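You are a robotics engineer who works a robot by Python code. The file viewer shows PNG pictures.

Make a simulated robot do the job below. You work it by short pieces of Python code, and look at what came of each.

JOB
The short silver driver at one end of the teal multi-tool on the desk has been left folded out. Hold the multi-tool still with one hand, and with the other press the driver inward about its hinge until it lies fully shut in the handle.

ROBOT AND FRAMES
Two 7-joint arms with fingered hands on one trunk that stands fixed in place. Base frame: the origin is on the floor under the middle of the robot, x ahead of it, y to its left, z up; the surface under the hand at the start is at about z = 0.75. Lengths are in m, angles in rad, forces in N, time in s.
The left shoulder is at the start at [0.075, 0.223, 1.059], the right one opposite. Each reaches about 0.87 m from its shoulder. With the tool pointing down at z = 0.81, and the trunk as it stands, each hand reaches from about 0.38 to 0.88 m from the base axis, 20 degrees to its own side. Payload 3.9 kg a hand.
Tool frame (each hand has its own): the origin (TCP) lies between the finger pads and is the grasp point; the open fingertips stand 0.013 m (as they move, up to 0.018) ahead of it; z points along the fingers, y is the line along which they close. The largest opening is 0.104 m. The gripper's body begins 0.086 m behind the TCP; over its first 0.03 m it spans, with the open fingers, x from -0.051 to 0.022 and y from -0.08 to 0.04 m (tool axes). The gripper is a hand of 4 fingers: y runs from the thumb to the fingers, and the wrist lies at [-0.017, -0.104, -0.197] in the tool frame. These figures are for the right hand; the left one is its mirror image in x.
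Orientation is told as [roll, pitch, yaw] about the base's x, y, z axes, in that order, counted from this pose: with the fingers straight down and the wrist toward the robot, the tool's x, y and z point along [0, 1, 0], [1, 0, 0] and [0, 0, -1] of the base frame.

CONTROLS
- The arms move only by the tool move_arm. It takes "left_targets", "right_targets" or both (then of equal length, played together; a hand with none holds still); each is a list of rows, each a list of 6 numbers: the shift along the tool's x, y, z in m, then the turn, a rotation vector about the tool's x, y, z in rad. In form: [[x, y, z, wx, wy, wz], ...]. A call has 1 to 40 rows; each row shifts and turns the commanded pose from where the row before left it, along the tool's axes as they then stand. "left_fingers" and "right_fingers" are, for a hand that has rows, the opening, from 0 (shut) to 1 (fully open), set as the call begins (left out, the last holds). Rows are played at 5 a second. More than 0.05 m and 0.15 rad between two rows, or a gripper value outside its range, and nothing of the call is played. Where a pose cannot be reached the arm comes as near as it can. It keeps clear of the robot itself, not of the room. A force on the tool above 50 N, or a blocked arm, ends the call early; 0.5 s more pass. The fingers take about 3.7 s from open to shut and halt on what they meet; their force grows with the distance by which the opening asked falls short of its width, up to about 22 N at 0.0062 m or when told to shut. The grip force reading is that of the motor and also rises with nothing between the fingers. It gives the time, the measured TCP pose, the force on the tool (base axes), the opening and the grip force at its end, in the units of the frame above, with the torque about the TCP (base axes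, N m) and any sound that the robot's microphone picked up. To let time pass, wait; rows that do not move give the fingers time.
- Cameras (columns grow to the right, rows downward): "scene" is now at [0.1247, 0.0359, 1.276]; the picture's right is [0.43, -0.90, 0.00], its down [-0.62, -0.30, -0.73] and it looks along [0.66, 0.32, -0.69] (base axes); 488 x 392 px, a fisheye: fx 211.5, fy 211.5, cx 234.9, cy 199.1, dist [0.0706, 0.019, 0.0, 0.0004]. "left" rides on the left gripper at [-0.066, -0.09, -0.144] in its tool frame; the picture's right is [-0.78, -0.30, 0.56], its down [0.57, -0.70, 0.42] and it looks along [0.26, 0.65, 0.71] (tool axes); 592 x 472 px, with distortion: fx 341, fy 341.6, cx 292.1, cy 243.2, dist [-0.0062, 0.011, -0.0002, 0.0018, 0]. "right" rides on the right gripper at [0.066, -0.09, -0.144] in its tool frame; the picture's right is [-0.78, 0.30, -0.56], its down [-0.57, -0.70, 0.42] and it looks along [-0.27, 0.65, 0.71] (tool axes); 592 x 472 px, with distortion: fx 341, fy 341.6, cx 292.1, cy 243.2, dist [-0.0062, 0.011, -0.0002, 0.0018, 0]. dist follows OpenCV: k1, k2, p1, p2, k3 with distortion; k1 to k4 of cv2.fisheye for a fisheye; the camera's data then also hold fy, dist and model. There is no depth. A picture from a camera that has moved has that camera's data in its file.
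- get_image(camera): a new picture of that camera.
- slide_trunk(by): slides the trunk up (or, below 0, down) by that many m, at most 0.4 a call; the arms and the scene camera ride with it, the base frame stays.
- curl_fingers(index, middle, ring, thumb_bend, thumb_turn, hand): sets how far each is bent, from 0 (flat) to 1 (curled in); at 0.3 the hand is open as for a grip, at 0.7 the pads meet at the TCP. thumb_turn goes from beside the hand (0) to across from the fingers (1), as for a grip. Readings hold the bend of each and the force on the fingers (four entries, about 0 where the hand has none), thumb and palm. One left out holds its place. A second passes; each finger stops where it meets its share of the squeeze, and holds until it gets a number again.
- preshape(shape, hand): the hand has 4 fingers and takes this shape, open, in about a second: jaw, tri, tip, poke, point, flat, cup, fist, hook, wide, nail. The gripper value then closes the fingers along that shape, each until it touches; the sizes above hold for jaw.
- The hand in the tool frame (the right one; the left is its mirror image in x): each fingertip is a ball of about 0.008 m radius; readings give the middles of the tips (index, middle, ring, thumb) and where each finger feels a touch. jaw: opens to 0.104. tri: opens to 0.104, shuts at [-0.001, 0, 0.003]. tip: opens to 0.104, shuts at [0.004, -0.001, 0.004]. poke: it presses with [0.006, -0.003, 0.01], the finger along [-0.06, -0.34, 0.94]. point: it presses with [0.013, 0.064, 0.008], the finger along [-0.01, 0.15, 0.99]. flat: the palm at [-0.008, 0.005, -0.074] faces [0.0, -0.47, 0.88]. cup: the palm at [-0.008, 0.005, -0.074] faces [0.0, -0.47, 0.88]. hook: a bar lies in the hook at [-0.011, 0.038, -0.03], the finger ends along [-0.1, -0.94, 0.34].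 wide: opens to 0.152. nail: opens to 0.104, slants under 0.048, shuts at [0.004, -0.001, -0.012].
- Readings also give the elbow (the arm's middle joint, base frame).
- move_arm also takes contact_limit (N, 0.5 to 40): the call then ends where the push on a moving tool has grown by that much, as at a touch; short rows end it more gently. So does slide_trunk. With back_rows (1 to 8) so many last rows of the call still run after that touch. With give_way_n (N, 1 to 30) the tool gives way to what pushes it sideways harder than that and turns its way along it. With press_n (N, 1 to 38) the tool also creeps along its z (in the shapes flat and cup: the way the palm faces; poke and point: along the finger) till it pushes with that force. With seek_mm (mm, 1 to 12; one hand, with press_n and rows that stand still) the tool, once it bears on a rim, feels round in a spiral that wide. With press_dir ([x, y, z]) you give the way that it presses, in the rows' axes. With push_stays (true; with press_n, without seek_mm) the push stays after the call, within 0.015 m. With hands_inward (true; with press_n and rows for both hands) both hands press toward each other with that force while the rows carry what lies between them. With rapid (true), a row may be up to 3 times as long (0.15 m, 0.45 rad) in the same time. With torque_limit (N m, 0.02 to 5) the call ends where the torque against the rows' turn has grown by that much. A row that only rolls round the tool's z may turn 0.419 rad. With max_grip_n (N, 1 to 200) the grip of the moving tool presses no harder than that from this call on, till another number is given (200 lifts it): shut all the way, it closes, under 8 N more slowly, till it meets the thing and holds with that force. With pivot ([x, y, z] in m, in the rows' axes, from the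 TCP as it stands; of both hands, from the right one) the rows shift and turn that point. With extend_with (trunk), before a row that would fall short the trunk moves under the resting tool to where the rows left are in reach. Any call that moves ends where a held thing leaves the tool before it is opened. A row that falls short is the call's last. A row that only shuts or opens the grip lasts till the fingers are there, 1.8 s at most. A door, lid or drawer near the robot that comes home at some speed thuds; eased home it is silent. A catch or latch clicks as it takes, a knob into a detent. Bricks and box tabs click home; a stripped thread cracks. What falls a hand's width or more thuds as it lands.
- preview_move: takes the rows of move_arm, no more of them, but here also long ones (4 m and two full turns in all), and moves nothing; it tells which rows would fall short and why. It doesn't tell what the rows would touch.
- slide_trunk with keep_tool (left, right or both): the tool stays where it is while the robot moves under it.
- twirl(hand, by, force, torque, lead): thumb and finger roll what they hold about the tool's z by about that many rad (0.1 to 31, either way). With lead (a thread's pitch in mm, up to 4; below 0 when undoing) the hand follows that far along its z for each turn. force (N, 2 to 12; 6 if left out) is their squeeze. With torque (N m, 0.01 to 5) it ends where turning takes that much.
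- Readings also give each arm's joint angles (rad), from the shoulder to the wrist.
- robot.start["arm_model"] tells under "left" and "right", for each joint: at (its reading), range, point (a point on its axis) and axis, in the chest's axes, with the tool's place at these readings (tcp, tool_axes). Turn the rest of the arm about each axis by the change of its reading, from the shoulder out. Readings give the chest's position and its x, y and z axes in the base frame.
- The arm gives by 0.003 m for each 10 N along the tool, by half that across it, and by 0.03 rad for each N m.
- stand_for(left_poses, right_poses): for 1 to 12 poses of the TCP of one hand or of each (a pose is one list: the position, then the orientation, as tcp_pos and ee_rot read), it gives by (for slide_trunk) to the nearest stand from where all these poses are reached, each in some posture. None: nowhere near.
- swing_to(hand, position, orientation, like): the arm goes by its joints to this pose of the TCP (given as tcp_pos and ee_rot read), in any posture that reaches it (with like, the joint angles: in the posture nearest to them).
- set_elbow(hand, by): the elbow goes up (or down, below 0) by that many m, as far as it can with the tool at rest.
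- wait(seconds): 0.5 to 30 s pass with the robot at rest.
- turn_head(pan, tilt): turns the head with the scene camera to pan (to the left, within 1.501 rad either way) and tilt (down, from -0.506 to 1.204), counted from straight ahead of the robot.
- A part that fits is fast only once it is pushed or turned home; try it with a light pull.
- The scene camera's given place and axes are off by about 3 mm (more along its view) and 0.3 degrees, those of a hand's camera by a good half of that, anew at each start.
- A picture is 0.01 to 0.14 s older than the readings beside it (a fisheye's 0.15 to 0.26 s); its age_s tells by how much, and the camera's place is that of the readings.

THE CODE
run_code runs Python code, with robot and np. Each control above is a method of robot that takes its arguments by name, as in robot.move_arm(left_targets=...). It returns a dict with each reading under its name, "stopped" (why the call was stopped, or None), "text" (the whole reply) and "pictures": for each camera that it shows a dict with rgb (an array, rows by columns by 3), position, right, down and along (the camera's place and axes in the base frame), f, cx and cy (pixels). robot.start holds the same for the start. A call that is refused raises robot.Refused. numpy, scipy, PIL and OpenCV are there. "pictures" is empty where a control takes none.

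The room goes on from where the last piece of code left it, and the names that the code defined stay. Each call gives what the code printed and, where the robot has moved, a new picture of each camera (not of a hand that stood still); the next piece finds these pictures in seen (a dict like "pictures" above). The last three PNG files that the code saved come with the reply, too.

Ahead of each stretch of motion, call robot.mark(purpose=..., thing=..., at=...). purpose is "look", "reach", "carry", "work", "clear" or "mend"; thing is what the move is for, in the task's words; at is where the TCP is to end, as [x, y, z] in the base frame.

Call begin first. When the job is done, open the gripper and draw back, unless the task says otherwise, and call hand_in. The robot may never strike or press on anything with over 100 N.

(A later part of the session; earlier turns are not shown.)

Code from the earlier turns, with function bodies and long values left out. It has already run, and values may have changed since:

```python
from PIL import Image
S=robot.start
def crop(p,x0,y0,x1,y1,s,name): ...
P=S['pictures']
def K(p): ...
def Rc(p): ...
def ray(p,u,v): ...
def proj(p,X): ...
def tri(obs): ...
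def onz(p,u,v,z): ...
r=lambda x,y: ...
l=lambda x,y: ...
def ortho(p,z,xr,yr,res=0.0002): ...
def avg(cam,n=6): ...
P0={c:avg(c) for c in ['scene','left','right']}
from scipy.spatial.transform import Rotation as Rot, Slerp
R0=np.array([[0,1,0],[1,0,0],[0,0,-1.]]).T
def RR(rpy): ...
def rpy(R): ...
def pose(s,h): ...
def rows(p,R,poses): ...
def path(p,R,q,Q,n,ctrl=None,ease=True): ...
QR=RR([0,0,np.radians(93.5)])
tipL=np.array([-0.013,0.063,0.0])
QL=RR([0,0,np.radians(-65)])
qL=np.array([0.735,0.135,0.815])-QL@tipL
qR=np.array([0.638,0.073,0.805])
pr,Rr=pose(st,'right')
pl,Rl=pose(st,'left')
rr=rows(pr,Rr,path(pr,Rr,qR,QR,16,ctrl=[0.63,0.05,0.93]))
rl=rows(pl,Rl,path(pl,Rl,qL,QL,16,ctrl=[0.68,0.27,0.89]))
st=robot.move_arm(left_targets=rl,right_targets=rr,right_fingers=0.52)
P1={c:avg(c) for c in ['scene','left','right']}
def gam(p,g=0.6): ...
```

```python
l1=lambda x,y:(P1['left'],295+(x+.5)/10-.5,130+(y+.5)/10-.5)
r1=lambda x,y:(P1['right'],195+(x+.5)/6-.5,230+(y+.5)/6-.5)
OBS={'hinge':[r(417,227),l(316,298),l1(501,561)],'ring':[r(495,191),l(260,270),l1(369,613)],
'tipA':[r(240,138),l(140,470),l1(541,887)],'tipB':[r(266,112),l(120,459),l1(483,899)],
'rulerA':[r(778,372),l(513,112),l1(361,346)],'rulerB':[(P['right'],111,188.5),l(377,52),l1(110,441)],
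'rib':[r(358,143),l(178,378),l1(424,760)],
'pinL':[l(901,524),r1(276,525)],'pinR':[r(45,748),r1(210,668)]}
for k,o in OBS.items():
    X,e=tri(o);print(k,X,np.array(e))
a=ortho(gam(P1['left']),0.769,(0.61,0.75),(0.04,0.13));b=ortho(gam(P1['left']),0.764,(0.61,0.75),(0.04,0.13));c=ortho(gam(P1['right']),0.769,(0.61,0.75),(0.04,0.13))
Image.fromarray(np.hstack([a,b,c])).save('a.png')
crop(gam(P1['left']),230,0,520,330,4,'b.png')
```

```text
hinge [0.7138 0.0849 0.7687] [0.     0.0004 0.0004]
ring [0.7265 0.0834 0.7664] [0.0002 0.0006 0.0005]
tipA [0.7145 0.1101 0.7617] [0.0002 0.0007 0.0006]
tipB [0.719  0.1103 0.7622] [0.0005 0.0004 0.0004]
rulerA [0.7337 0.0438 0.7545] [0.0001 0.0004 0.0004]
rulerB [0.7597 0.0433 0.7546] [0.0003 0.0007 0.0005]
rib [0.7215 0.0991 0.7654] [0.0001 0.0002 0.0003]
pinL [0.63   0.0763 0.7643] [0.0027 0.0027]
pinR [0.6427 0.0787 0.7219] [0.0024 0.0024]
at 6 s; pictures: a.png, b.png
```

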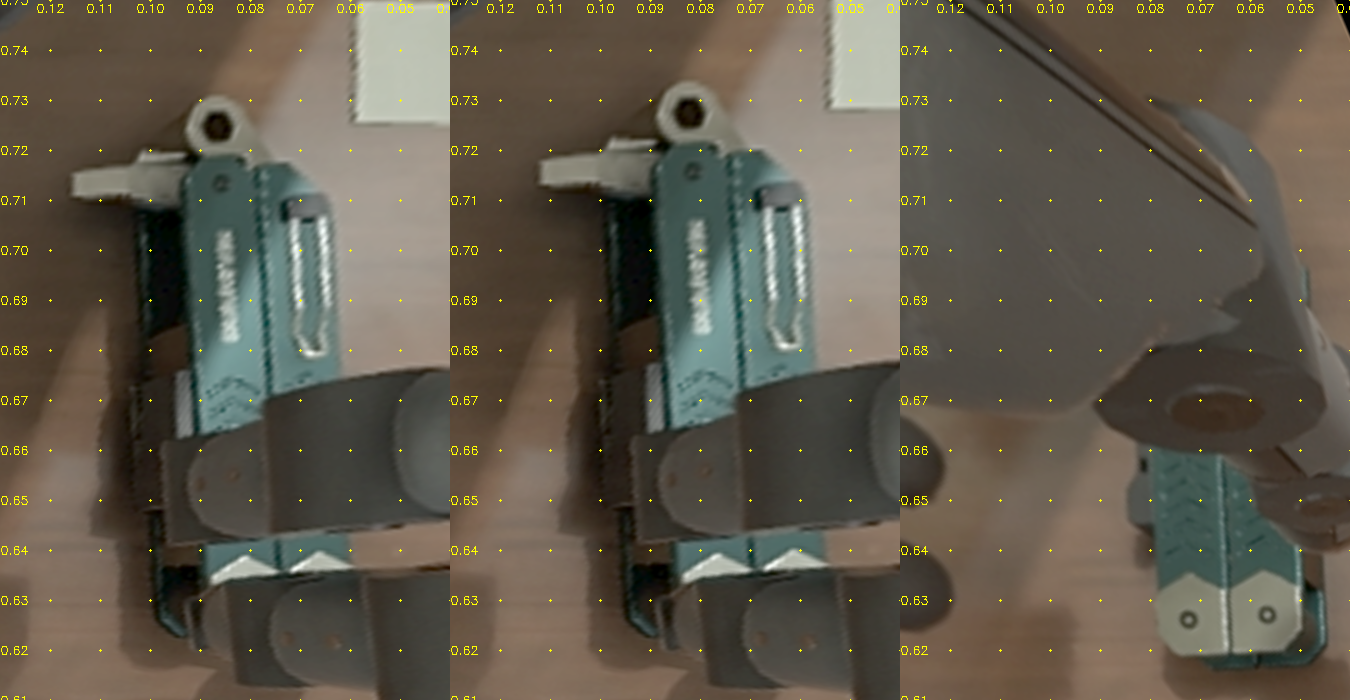

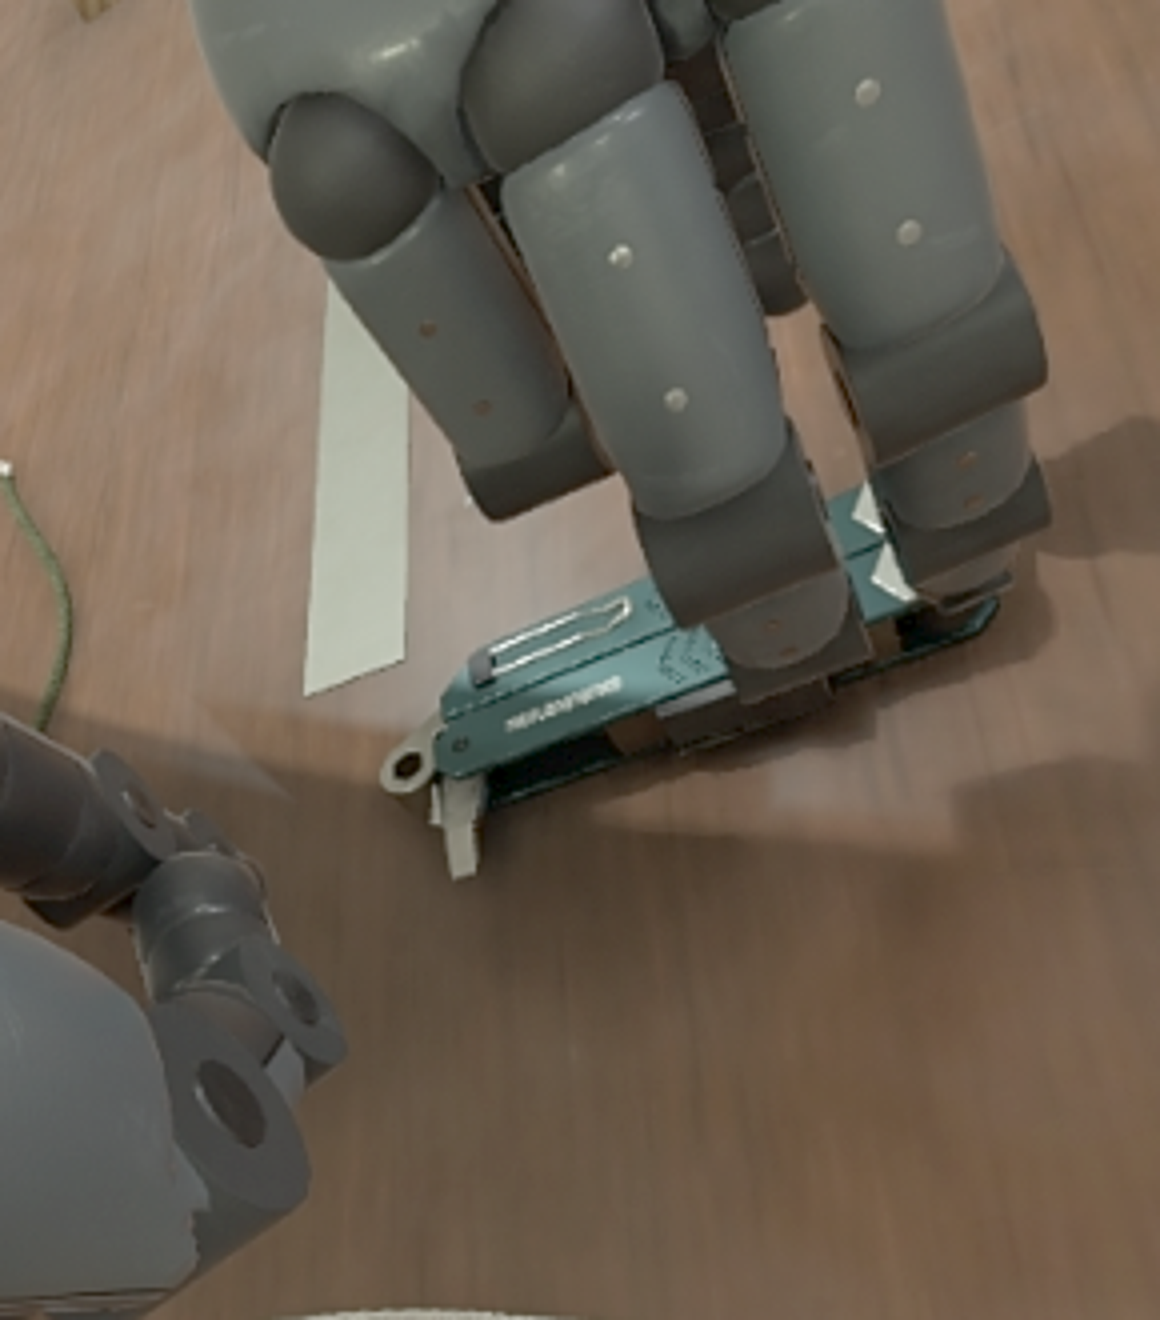

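```python
g=robot.get_image(camera='right');print(g['text']);print(g.keys())
for nm,p in (('P1',P1['right']),('now',g['pictures']['right']),('st',st['pictures'].get('right')),('seen',seen.get('right')),('P1l',P1['left']),('P0r',P0['right']),('P0l',P0['left'])):
    if p is not None: print(nm,p['position'],p['right'],p['down'],p['along'],p['age_s'])
p,R=pose(st,'right');print(p+R@np.array([0.066,-0.09,-0.144]))
p,R=pose(st,'left');print(p+R@np.array([-0.066,-0.09,-0.144]))
crop(gam(g['pictures']['right']),180,105,345,400,4,'a.png')
crop(gam(P1['left']),280,305,340,355,10,'b.png')
crop(gam(P0['left']),390,95,560,265,6,'c.png')
```

```text
taken
dict_keys(['stopped', 'text', 'taken', 'pictures'])
P1 [ 0.5774 -0.0216  0.9465] [0.7546 0.3432 0.5593] [ 0.6166 -0.6625 -0.4253] [ 0.2245  0.6658 -0.7115] 0.048
now [ 0.5774 -0.0216  0.9465] [0.7546 0.3432 0.5593] [ 0.6166 -0.6625 -0.4253] [ 0.2245  0.6658 -0.7115] 0.048
seen [ 0.5774 -0.0216  0.9465] [0.7546 0.3432 0.5593] [ 0.6166 -0.6625 -0.4253] [ 0.2245  0.6658 -0.7115] 0.048
P1l [0.6222 0.2502 0.9584] [-0.8267 -0.0573 -0.5597] [ 0.2252  0.8779 -0.4226] [ 0.5156 -0.4754 -0.7128] 0.03
P0r [ 0.5044 -0.0586  1.1526] [ 0.2963 -0.7758  0.557 ] [-0.7008 -0.5729 -0.4251] [ 0.6489 -0.2644 -0.7135] 0.024
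P0l [0.4091 0.2811 1.074 ] [-0.2968 -0.7753 -0.5575] [-0.7017  0.5731 -0.4233] [ 0.6477  0.2655 -0.7141] 0.04
[ 0.5773 -0.0209  0.9463]
[0.6219 0.2504 0.9578]
at 6 s; pictures: a.png, b.png, c.png
```

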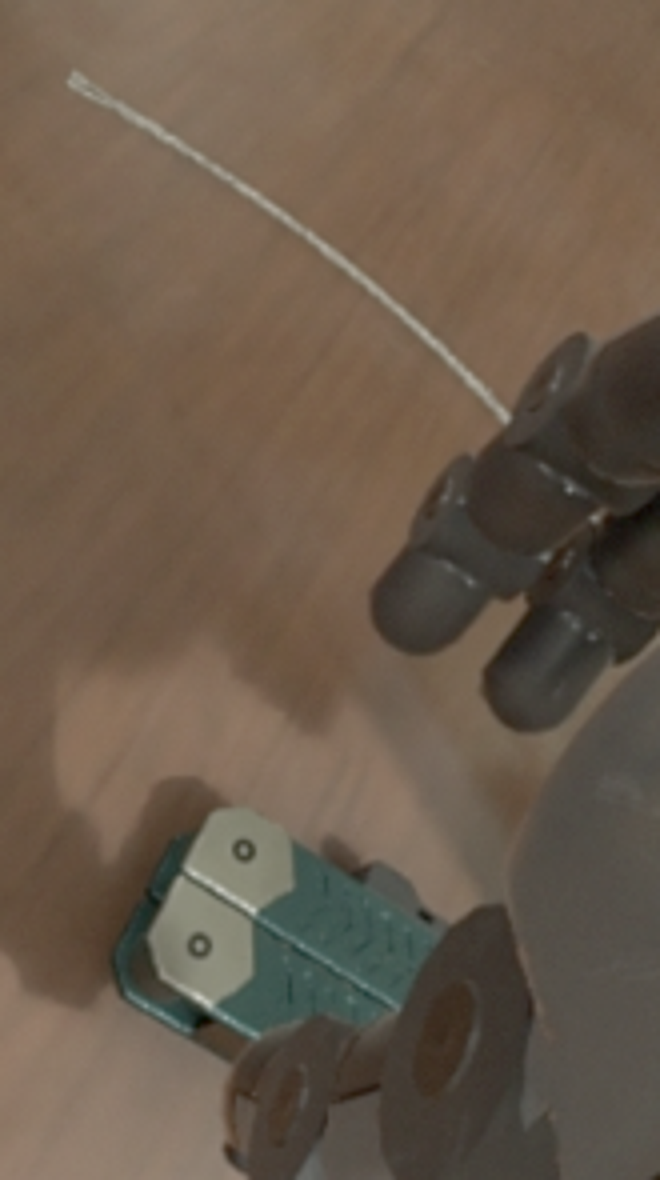

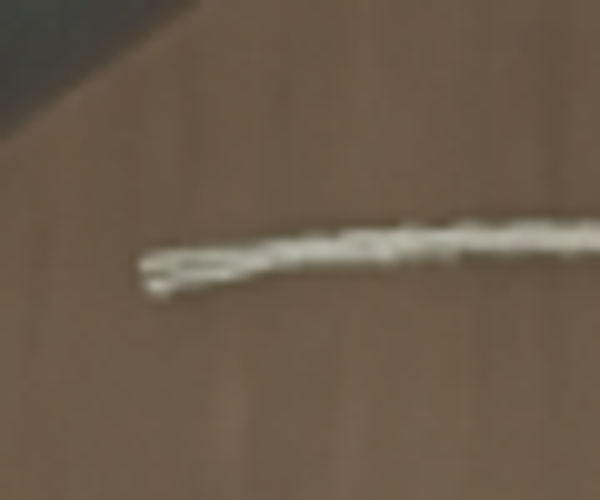

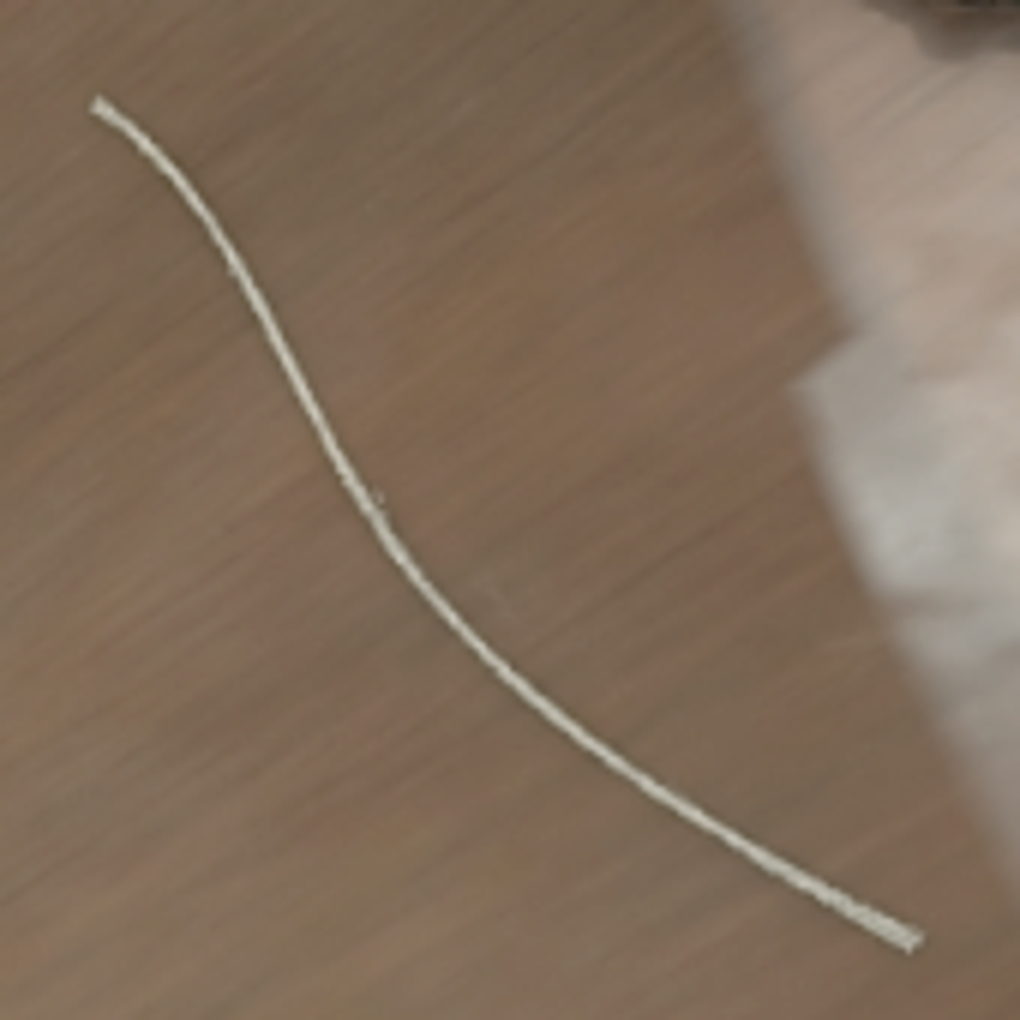

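```python
from scipy.optimize import least_squares
OBS['strNear']=[(P0['left'],390+917.5/6-.5,95+945.5/6-.5),(P1['right'],180+71.5/4-.5,105+78.5/4-.5)]
OBS['strFar']=[(P0['left'],390+94.5/6-.5,95+103.5/6-.5),(P1['left'],280+145.5/10-.5,305+277.5/10-.5)]
def camof(p):
    for c in ('left','right'):
        if any(p is Q.get(c) for Q in ALLP): return c
ALLP=[P,P0,P1]
def corr(p,d):
    q=dict(p);R=Rc(p);q['position']=p['position']+R@d[:3];R2=R@Rot.from_rotvec(d[3:]).as_matrix()
    q['right'],q['down'],q['along']=R2.T;return q
p,R=pose(st,'right');TR=np.array(st['right_fingertips'])@R.T+p
KN=[(P1['right'],TR[0],180+418.5/4-.5,105+607.5/4-.5),(P1['right'],TR[1],180+528.5/4-.5,105+686.5/4-.5)]
def BA(useKN=True,sp=0.002,sr=0.004):
    names=list(OBS);X0=np.array([tri(OBS[n])[0] for n in names])
    def f(x):
        D={'left':x[:6],'right':x[6:12]};X=dict(zip(names,x[12:].reshape(-1,3)));e=[]
        for n in names:
            for p,u,v in OBS[n]: e+=list((proj(corr(p,D[camof(p)]),X[n])[0]-[u,v])/0.5)
        if useKN:
            for p,Xk,u,v in KN: e+=list((proj(corr(p,D[camof(p)]),Xk)[0]-[u,v])/1.5)
        for c in D: e+=list(D[c][:3]/sp)+list(D[c][3:]/sr)
        e+=[(X['pinL'][2]-X['pinR'][2])/0.0002,(X['pinL'][2]-X['hinge'][2]-0.0004)/0.0005,(X['rulerA'][2]-X['rulerB'][2])/0.0002,(X['strNear'][2]-X['strFar'][2])/0.0004,(X['strNear'][2]-X['rulerA'][2])/0.0008]
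        return np.array(e)
    s=least_squares(f,np.r_[np.zeros(12),X0.ravel()],x_scale=0.001)
    print('cost',s.cost,len(s.fun),'L',s.x[:6],'R',s.x[6:12])
    X=dict(zip(names,s.x[12:].reshape(-1,3)))
    for n in names: print(' ',n,X[n])
    return {'left':s.x[:6],'right':s.x[6:12]},X,s
D,X,s=BA(False);D,X,s=BA(True);print(s.fun.round(1))
```

```text
cost 7.5480940057432875 75 L [-0.0014  0.0021 -0.0002 -0.0011  0.002   0.002 ] R [ 0.0026  0.0004  0.0019 -0.0017  0.0025 -0.005 ]
  hinge [0.7176 0.0824 0.7621]
  ring [0.7307 0.0809 0.7596]
  tipA [0.7186 0.1081 0.7545]
  tipB [0.7232 0.1083 0.7551]
  rulerA [0.7378 0.0406 0.7479]
  rulerB [0.7644 0.0401 0.7479]
  rib [0.7258 0.0969 0.7587]
  pinL [0.6315 0.0777 0.7626]
  pinR [0.6326 0.0615 0.7626]
  strNear [0.5255 0.2008 0.748 ]
  strFar [0.7684 0.1896 0.748 ]
cost 9.771121763583249 79 L [-0.0009  0.0016 -0.0007 -0.0024  0.0009  0.0016] R [ 0.003  -0.0008  0.0016 -0.0029  0.0012 -0.0071]
  hinge [0.7171 0.0829 0.7628]
  ring [0.7301 0.0813 0.7603]
  tipA [0.718  0.1084 0.7552]
  tipB [0.7226 0.1086 0.7558]
  rulerA [0.7372 0.0411 0.7486]
  rulerB [0.7638 0.0406 0.7486]
  rib [0.7252 0.0973 0.7594]
  pinL [0.631  0.0781 0.7634]
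  pinR [0.6321 0.0619 0.7633]
  strNear [0.525  0.2007 0.7488]
  strFar [0.7676 0.1899 0.7488]
[-0.3  0.1  0.2 -0.1 -0.3 -0.  -0.  -0.2  0.4  0.4 -0.3 -0.1 -0.1 -0.2  0.3  0.8 -0.5 -0.4 -0.4  0.8 -0.5 -0.2 -0.3 -0.1 -0.3  0.4 -0.2 -0.4 -0.1  0.1  0.3
 -0.2 -0.3  0.1  0.4 -0.3  0.3 -0.3 -0.1 -1.2  0.9  0.8  0.1  0.3  0.1  0.1  0.2  0.4  0.2 -0.2  0.3  0.3  0.4  0.1 -0.1  0.6 -0.2 -0.3 -1.  -0.7  0.4 -1.
 -0.5  0.8 -0.4 -0.6  0.2  0.4  1.5 -0.4  0.8 -0.7  0.3 -1.8  0.   0.2  0.  -0.   0.2]
at 6 s; pictures: none, as the robot has not moved
```

```python
L1=corr(P1['left'],D['left']);R1=corr(P1['right'],D['right']);L0=corr(P0['left'],D['left'])
a=ortho(gam(L1),0.763,(0.61,0.75),(0.04,0.13));b=ortho(gam(L0),0.763,(0.61,0.75),(0.04,0.13));c=ortho(gam(R1),0.763,(0.61,0.75),(0.04,0.13))
Image.fromarray(np.hstack([a,b,c])).save('a.png')
pr,Rr=pose(st,'right')
def ontx(u,v,tx):
    o,d=ray(L1,230+u/4,v/4);o=Rr.T@(o-pr);d=Rr.T@d;return o+d*(tx-o[0])/d[0]
for n,u,v,tx in [('ring MCP',350,180,-0.038),('ring PIP corner',490,518,-0.044),('ring PIP top',460,460,-0.044),('mid PIP corner',640,515,-0.021),('mid DIP corner',740,700,-0.02),('mid MCP',560,80,-0.011)]: print(n,ontx(u,v,tx))
```

```text
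ring MCP [-0.038   0.0196 -0.0749]
ring PIP corner [-0.044   0.0255 -0.0254]
ring PIP top [-0.044   0.0225 -0.0345]
mid PIP corner [-0.021   0.0524 -0.0389]
mid DIP corner [-0.02    0.0569 -0.0061]
mid MCP [-0.011   0.0435 -0.0841]
at 6 s; pictures: a.png
```

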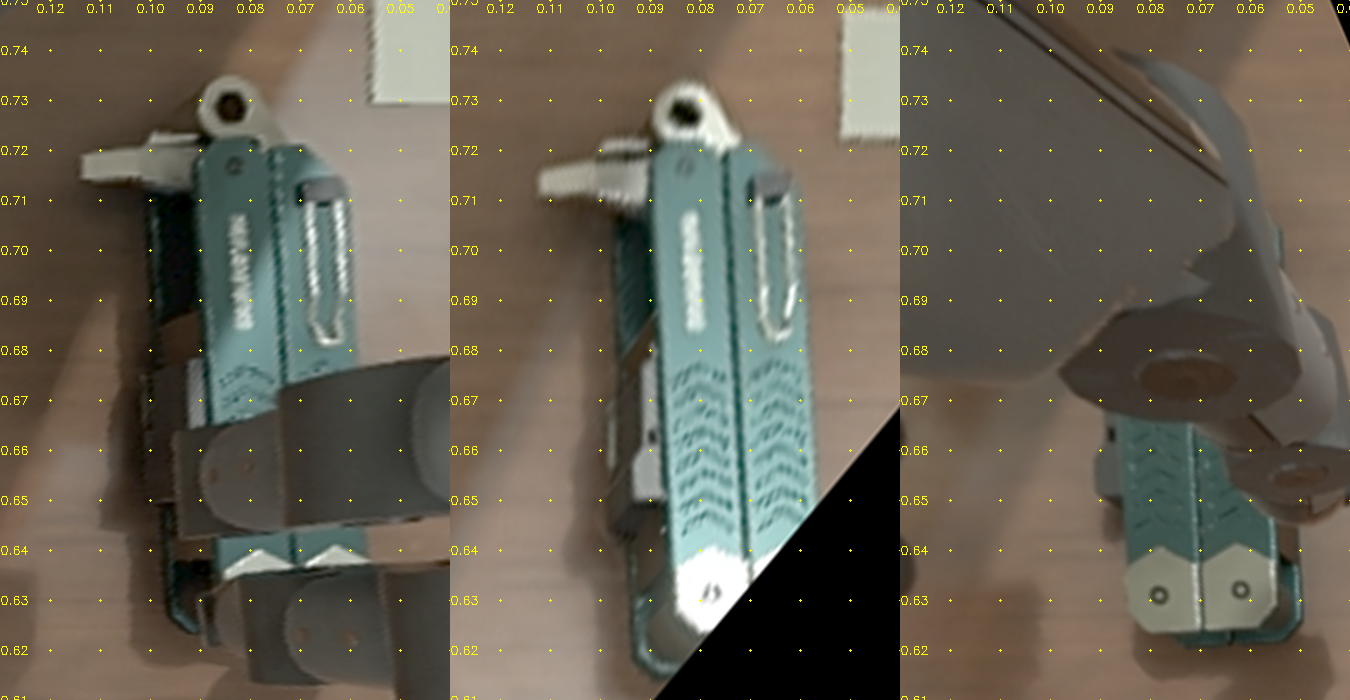

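```python
def show(s,hands=('left','right')):
    print('t',s['t'],'stopped',s['stopped'])
    for h in hands:
        p,R=pose(s,h)
        print(h,p,s[h+'_ee_rot'],'F',s[h+'_wrist_force'],'T',s[h+'_torque'],'w',s[h+'_width'],'ff',s[h+'_finger forces'])
        print((np.array(s[h+'_fingertips'])@R.T+p)[[0] if h=='left' else [0,1,3]])
    for ln in s['text'].split('\n'):
        if not any(k in ln for k in ('tcp_pos','ee_rot','_torque','_width','_shape','_bend','finger forces','_fingertips','joint','elbow','trunk travel','chest','head pan','wrist_force')) and not ln.startswith('t:'): print('  |',ln)
QR=RR([0,0,np.radians(93.3)])
robot.mark(purpose='reach',thing='teal multi-tool',at=[0.643,0.072,0.760])
pr,Rr=pose(st,'right')
ps=path(pr,Rr,np.array([0.643,0.072,0.770]),QR,8,ctrl=[0.643,0.072,0.79],ease=False)
ps+=[(np.array([0.643,0.072,z]),QR) for z in np.arange(0.7688,0.755,-0.0012)]
st=robot.move_arm(right_targets=rows(pr,Rr,ps),contact_limit=2.5)
show(st)
```

```text
t 10.4 stopped stopped in row 18 (right hand): the force on the tool changed by as much as was asked; the commanded pose now lies on the row's line, as far along as the tool got
left [0.7205 0.1969 0.8145] [0.007, -0.001, -1.137] F [-0.2, 0.1, -0.5] T [0.01, 0.01, 0.0] w 0.0001 ff [0.0, 0.0, 0.0, 0.1, 0.0, 0.0]
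[[0.7353 0.1376 0.8129]]
right [0.6442 0.0727 0.7618] [-0.002, -0.002, 1.624] F [0.5, 0.5, 0.5] T [-0.01, -0.01, 0.0] w 0.0543 ff [0.2, 0.0, 0.0, 0.1, 0.4, 0.1]
[[0.6319 0.1067 0.7582]
 [0.6535 0.1082 0.7597]
 [0.6463 0.0374 0.758 ]]
  | left_grip_force: 0.0
  | right_grip_force: 0.0
  | right_touch: [-, -, -, [0.0046, -0.0406, 0.0135]]
  | stopped in row 18 (right hand): the force on the tool changed by as much as was asked; the commanded pose now lies on the row's line, as far along as the tool got
at 10 s; pictures: scene, right
```

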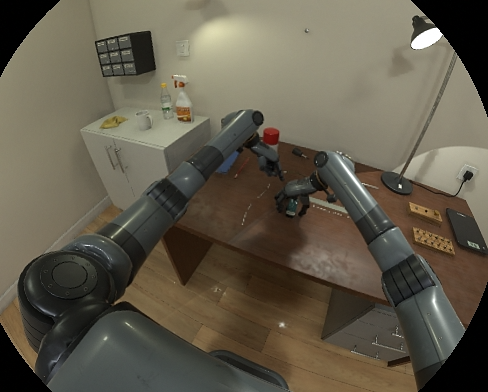

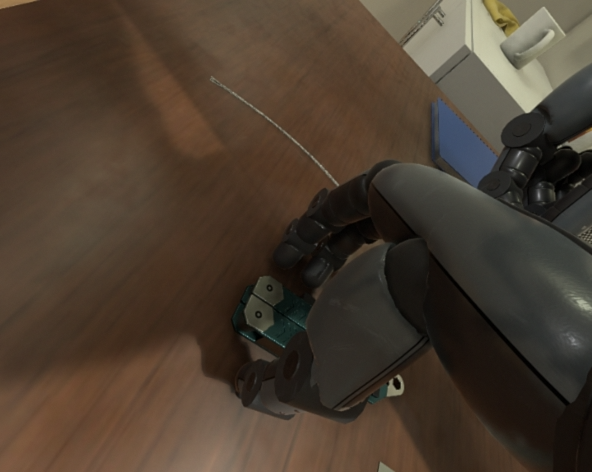

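```python
robot.mark(purpose='reach',thing='teal multi-tool',at=[0.644,0.0725,0.762])
st=robot.move_arm(right_targets=[[0,0,-0.0003,0,0,0]]+[[0]*6]*7,right_fingers=0.0)
show(st)
P2={c:avg(c,4) for c in ['left','right']}
crop(gam(P2['left']),280,60,520,260,5,'a.png')
crop(gam(P2['right']),215,220,425,420,5,'b.png')
```

```text
t 13.5 stopped None
left [0.7206 0.1969 0.8145] [0.007, -0.001, -1.137] F [-0.7, -1.1, -0.6] T [0.02, 0.03, 0.02] w 0.0001 ff [0.0, 0.0, 0.0, 0.1, 0.0, 0.0]
[[0.7354 0.1376 0.8129]]
right [0.6444 0.0725 0.762 ] [-0.002, -0.002, 1.624] F [0.5, -0.7, -0.3] T [0.04, -0.01, 0.0] w 0.0253 ff [13.3, 9.7, 0.1, 0.0, 20.9, 0.0]
[[0.6361 0.0896 0.7582]
 [0.654  0.0978 0.7592]
 [0.6456 0.0518 0.7589]]
  | left_mean force: [0.27, -0.21, -0.07]
  | left_grip_force: 0.1
  | right_mean force: [-0.19, 0.07, 0.29]
  | right_grip_force: 21.6
  | right_touch: [[0.0086, 0.0137, 0.0026], [-0.0115, 0.0185, 0.0033], -, [0.0003, -0.0159, 0.0023]]
at 14 s; pictures: scene, right, a.png, b.png
```

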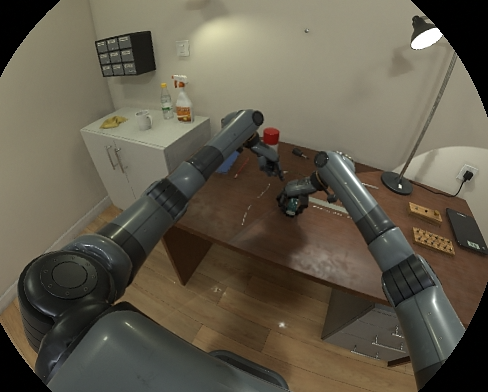

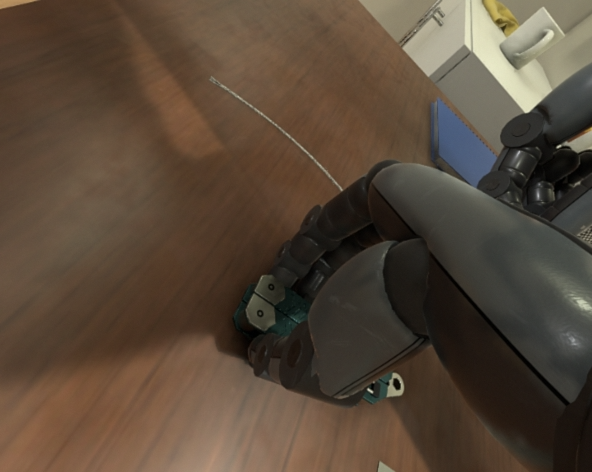

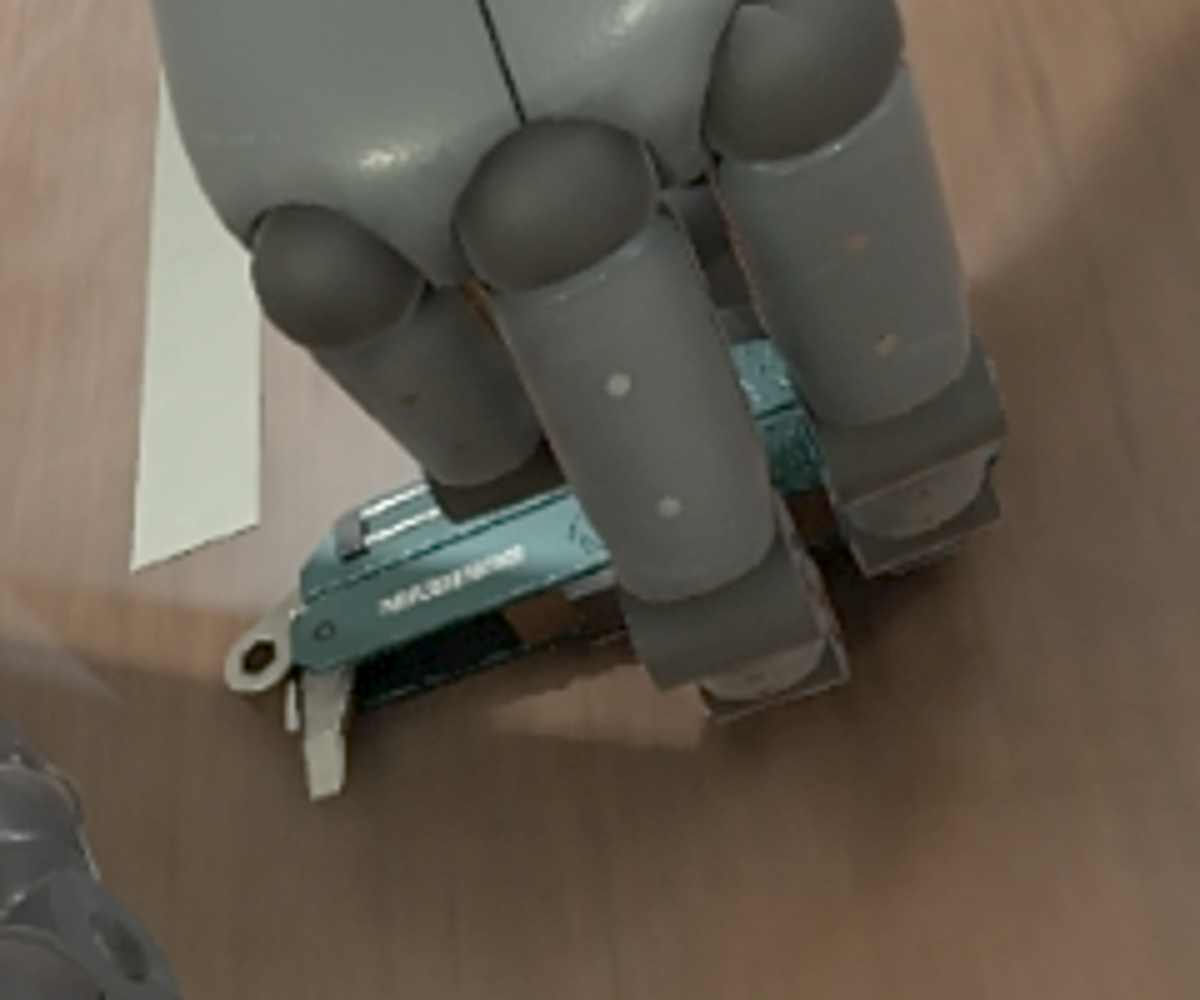

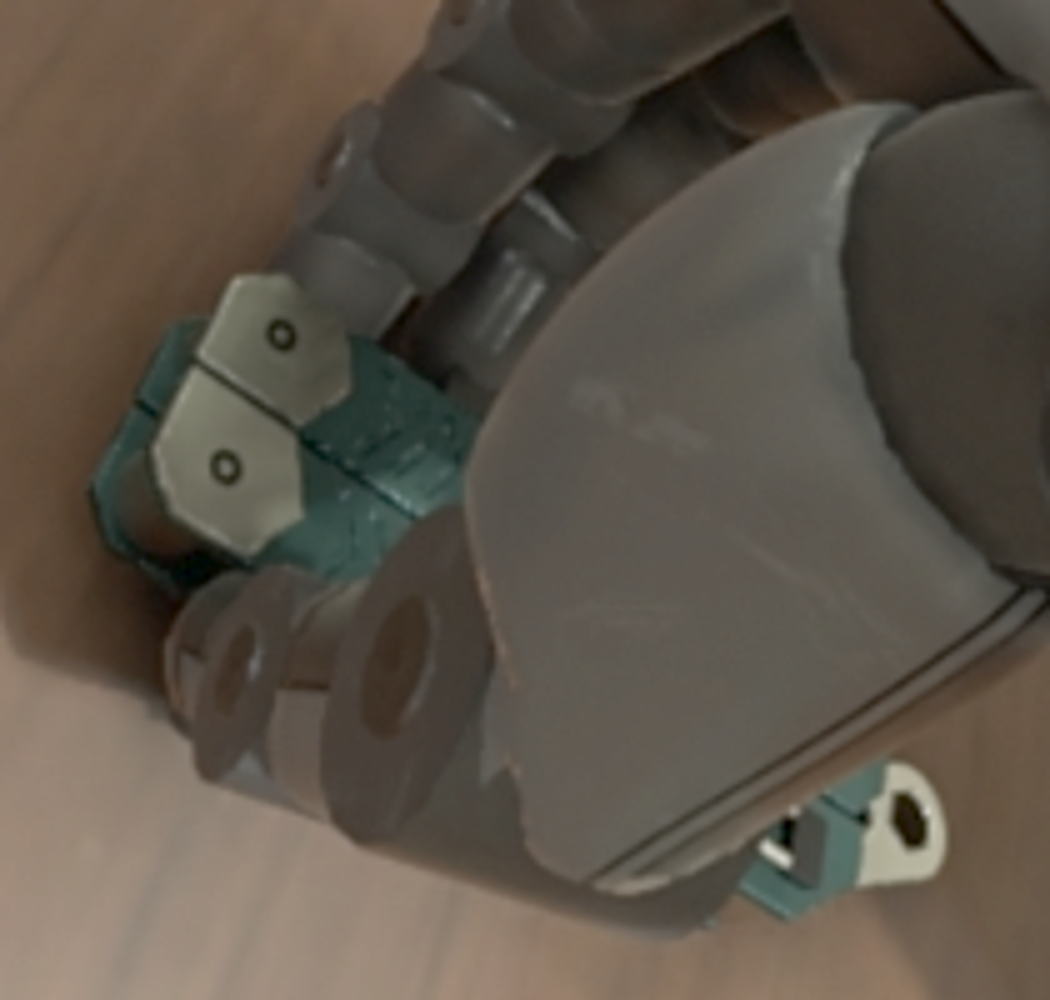

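```python
L2=corr(P2['left'],D['left']);R2=corr(P2['right'],D['right'])
pl,Rl=pose(st,'left')
for n,a,b in [('thumb MP',(288,275),(521,129)),('thumb IP',(303.5,247.5),(494,183))]:
    Xj,e=tri([(L2,*a),(R2,*b)]);print(n,Rl.T@(Xj-pl),e)
l2=lambda x,y:(L2,280+(x+.5)/5-.5,60+(y+.5)/5-.5)
print('ring',tri([l2(259,655),(R2,215+908.5/5-.5,220+822.5/5-.5)]))
H=onz(*l2(325,631),0.7627);print('hinge',H,'tip',onz(*l2(326,797),0.7555),'rib',onz(*l2(286,730),0.7593))
print('pins',onz(R2,215+282.5/5-.5,220+335.5/5-.5,0.7632),onz(R2,215+227.5/5-.5,220+467.5/5-.5,0.7632))
tipL=np.array([-0.0115,0.060,0.0016])
def QLf(yaw,fwd,side): return RR([0,0,np.radians(yaw)])@Rot.from_rotvec([-np.radians(fwd),0,0]).as_matrix()@Rot.from_rotvec([0,-np.radians(side),0]).as_matrix()
Q=QLf(-65,11,10);print('finger dir',Q@[0.01,0.15,0.99],'wrist rel',Q@(np.array([0.017,-0.104,-0.197])-tipL))
ps=[(np.array(t)-Q@tipL,Q) for t in ([0.737,0.112,0.78],[0.737,0.104,0.7575],[0.715,0.106,0.7575],[0.704,0.096,0.7575])]
print(robot.preview_move(left_targets=rows(pl,Rl,ps))['text'])
crop(gam(P2['right']),440,60,592,250,5,'b.png')
```

```text
thumb MP [-0.0237 -0.0181 -0.0518] [0.0003113116487059363, 0.0003113116487059073]
thumb IP [-0.0259  0.0075 -0.029 ] [0.0003233962292714131, 0.00032339622927158245]
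ring (array([0.7308, 0.0803, 0.7597]), [0.00018175985238803028, 0.0001817598523879474])
hinge [0.7173 0.0828 0.7627] tip [0.7211 0.1084 0.7555] rib [0.726  0.0966 0.7593]
pins [0.6316 0.0792 0.7632] [0.6326 0.0628 0.7632]
finger dir [-0.0059 -0.3708 -0.9301] wrist rel [-0.0267  0.2053  0.1558]
every row is in reach
left fingertips at the last pose, as now bent (base frame): [[0.703, 0.096, 0.759], [0.7, 0.178, 0.797], [0.717, 0.19, 0.8], [0.686, 0.126, 0.781]]
at 14 s; pictures: scene, b.png
```

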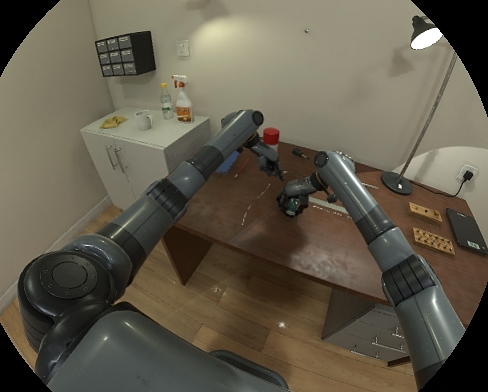

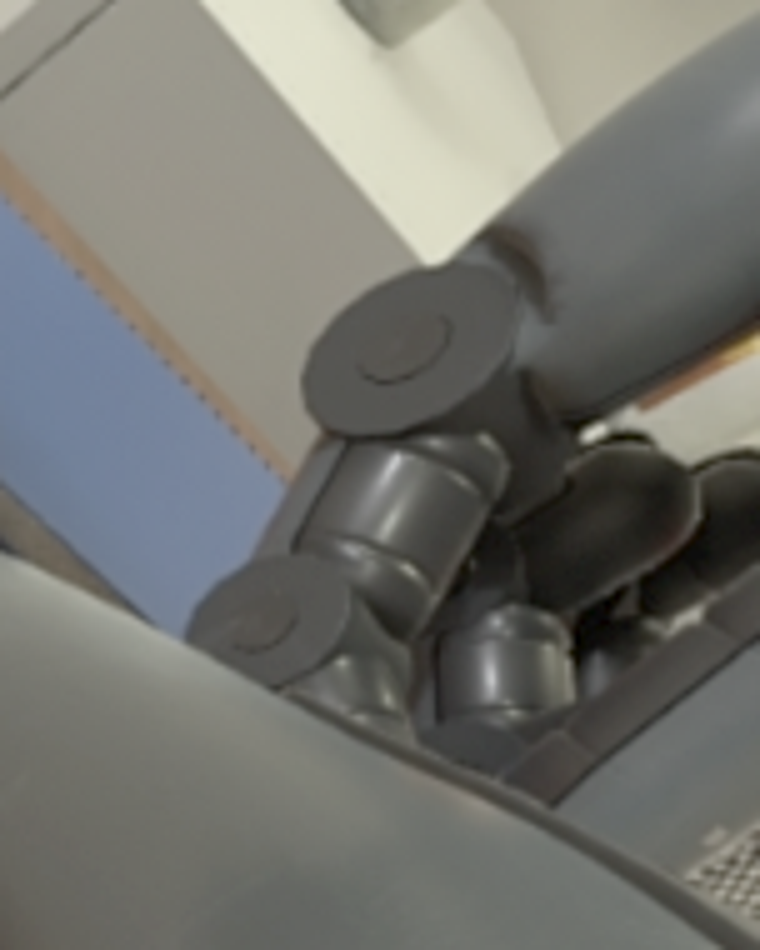

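```python
QL=QLf(-65,11,10);ZT=0.7578
def ballat(phi,u,w,z=None):
    a=np.radians(phi);return np.array([H[0]+1e-3*(u*np.cos(a)+w*np.sin(a)),H[1]+1e-3*(u*np.sin(a)-w*np.cos(a)),ZT if z is None else z])
def tipnow(s):
    p,R=pose(s,'left');return p+R@tipL
b0=ballat(81.6,17.2,18.5);print(b0)
robot.mark(purpose='reach',thing='silver driver',at=(b0-QL@tipL).tolist())
pl,Rl=pose(st,'left')
mid=b0+[0.0005,0.003,0.012]
ps=[(t-Q@tipL,Q) for t,Q in path(tipnow(st),Rl,mid,QL,9,ctrl=[0.739,0.106,0.795],ease=False)]
ps+=[(mid+(b0-mid)*k-QL@tipL,QL) for k in (0.3,0.55,0.75,0.9,1.0,1.0,1.0)]
st=robot.move_arm(left_targets=rows(pl,Rl,ps),contact_limit=3.0)
show(st)
P3={c:avg(c,4) for c in ['left','right','scene']}
crop(gam(P3['left']),220,120,420,290,6,'a.png')
crop(gam(P3['right']),330,320,470,440,7,'b.png')
crop(gam(P3['scene']),230,130,350,240,8,'c.png')
```

```text
[0.7381 0.0971 0.7578]
t 17.8 stopped None
left [0.7224 0.1565 0.7498] [-0.174, -0.191, -1.132] F [0.1, 0.1, 0.0] T [0.02, -0.02, -0.01] w 0.0001 ff [0.1, 0.1, 0.0, 0.0, 0.0, 0.0]
[[0.7369 0.0983 0.7616]]
right [0.6444 0.0722 0.762 ] [-0.002, -0.002, 1.624] F [0.5, -0.8, -0.3] T [-0.02, -0.01, -0.02] w 0.0254 ff [13.2, 9.7, 0.0, 0.0, 21.6, 0.0]
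[[0.6361 0.0893 0.7582]
 [0.6541 0.0968 0.758 ]
 [0.6444 0.0506 0.7593]]
  | left_grip_force: 0.1
  | left hand out of reach, approached as far as the arm can: row 13 (row 13: the arm is stretched; short by 0.003 m and 0.0 rad)
  | right_grip_force: 21.6
  | right_touch: [[0.0076, 0.0136, 0.0017], [-0.0108, 0.0194, 0.003], -, [0.001, -0.0155, 0.0026]]
at 18 s; pictures: scene, left, a.png, b.png, c.png
```

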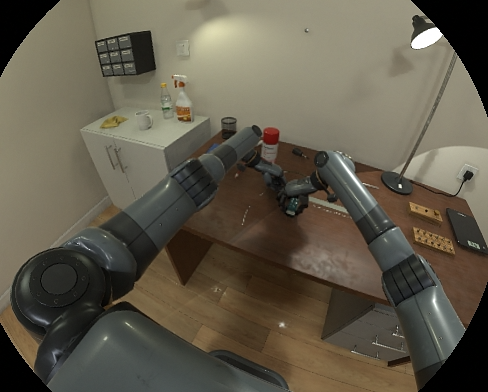

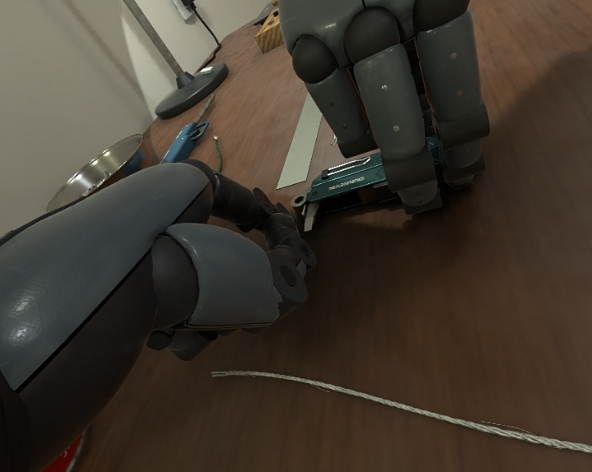

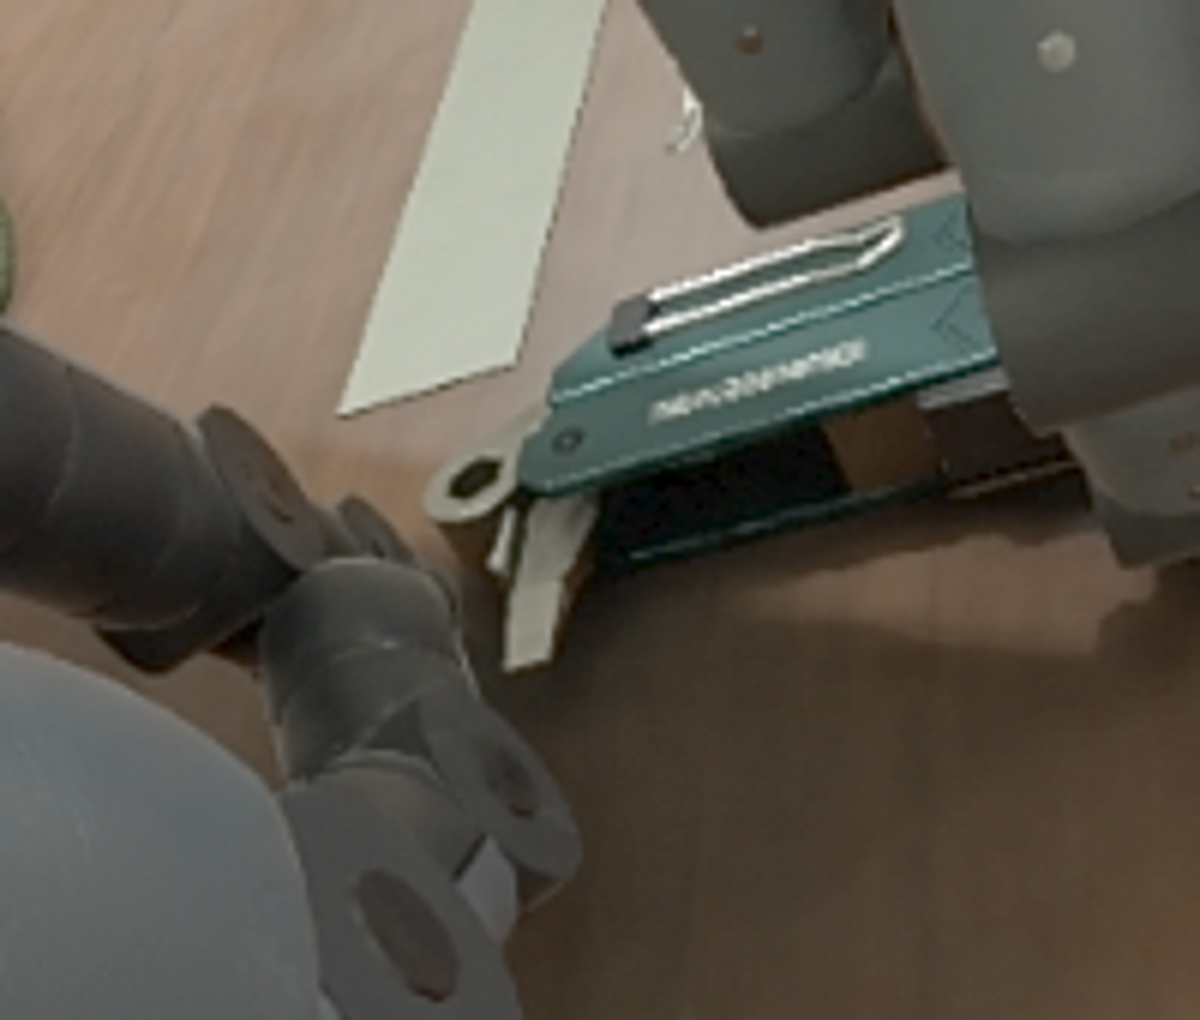

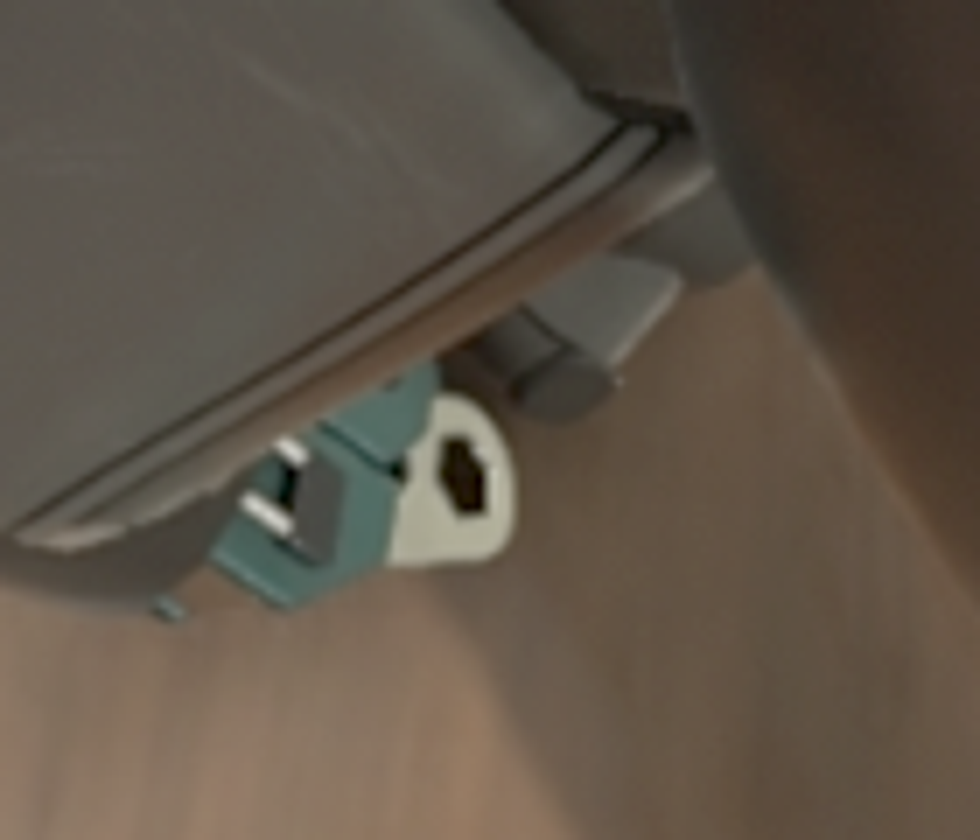

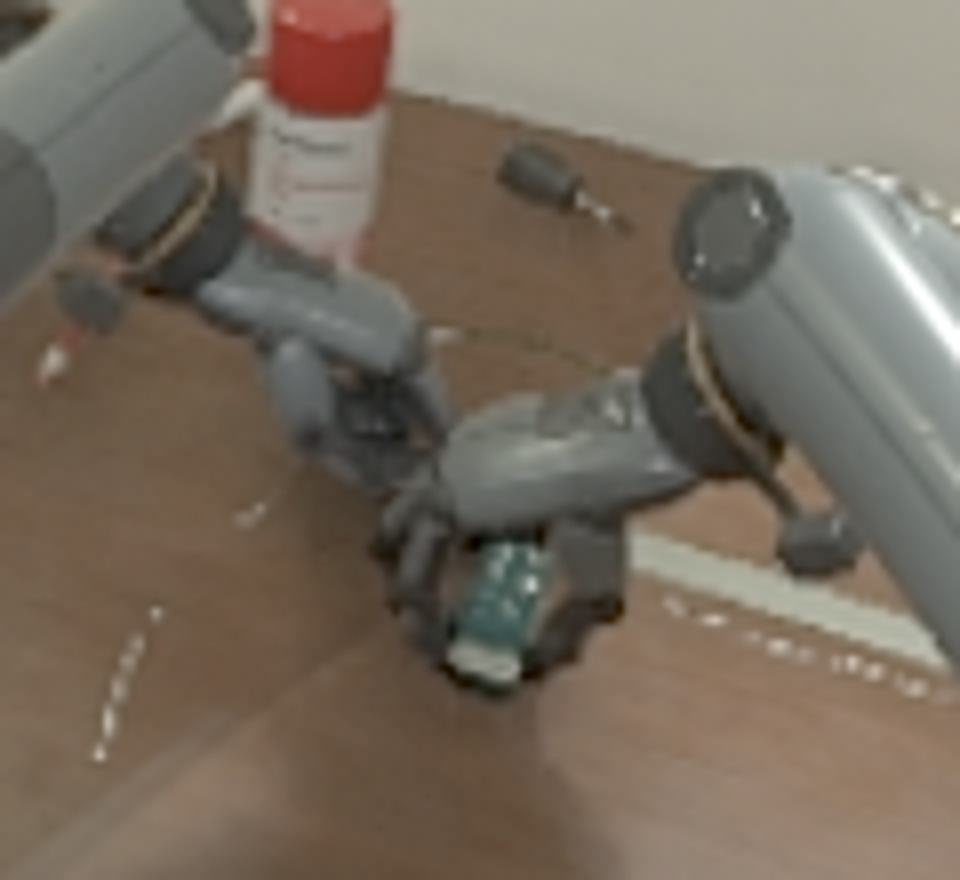

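```python
print(st['left_joint angles'],tipnow(st))
print(robot.preview_move(left_targets=[[0]*6])['text'])
L3=corr(P3['left'],D['left']);R3=corr(P3['right'],D['right'])
l3=lambda x,y:(L3,220+(x+.5)/6-.5,120+(y+.5)/6-.5)
r3=lambda x,y:(R3,330+(x+.5)/7-.5,320+(y+.5)/7-.5)
print('ring',tri([l3(476,479),r3(463,476)]),onz(*r3(463,476),0.76),onz(*l3(476,479),0.76))
print('hinge',onz(*l3(567,440),0.7627),tri([l3(567,440),r3(390,378)]),'tip',onz(*l3(527,665),0.7555),'rib',onz(*l3(490,570),0.7593))
print('ruler',onz(*l3(516,363),0.7486),onz(*l3(337,415),0.7486),X['rulerA'],X['rulerB'])
print('edge top',onz(*l3(560,490),0.7622),onz(*l3(990,358),0.7622),'bottom scale',onz(*l3(635,556),0.750),onz(*l3(870,497),0.750))
print('tip px',(proj(L3,tipnow(st))[0]-[220,120])*6,(proj(R3,tipnow(st))[0]-[330,320])*7)
print('ringPIP',tri([l3(757,226),l2(455,521)]))
crop(gam(P3['right']),215,220,425,420,5,'b.png')
```

```text
[1.239, 0.387, -0.457, 0.307, 1.604, -1.311, -1.204] [0.7369 0.0983 0.7616]
every row is in reach
left fingertips at the last pose, as now bent (base frame): [[0.735, 0.097, 0.762], [0.732, 0.18, 0.801], [0.749, 0.191, 0.804], [0.718, 0.128, 0.785]]
ring (array([0.7306, 0.0776, 0.7598]), [0.0004016645397298725, 0.0004016645397296461]) [0.7309 0.0776 0.76  ] [0.7299 0.0783 0.76  ]
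hinge [0.7172 0.0798 0.7627] (array([0.718 , 0.0791, 0.7626]), [0.000556049032345647, 0.0005560490323456877]) tip [0.7214 0.1051 0.7555] rib [0.7258 0.0935 0.7593]
ruler [0.7367 0.0411 0.7486] [0.7638 0.0402 0.7486] [0.7372 0.0411 0.7486] [0.7638 0.0406 0.7486]
edge top [0.7172 0.0872 0.7622] [0.6721 0.0853 0.7622] bottom scale [0.7142 0.0859 0.75  ] [0.688  0.0861 0.75  ]
tip px [377.9319 608.2883] [550.4205 288.0428]
ringPIP (array([0.6844, 0.0957, 0.7902]), [0.00048335795853502085, 0.00048335795853542135])
at 18 s; pictures: scene, b.png
```

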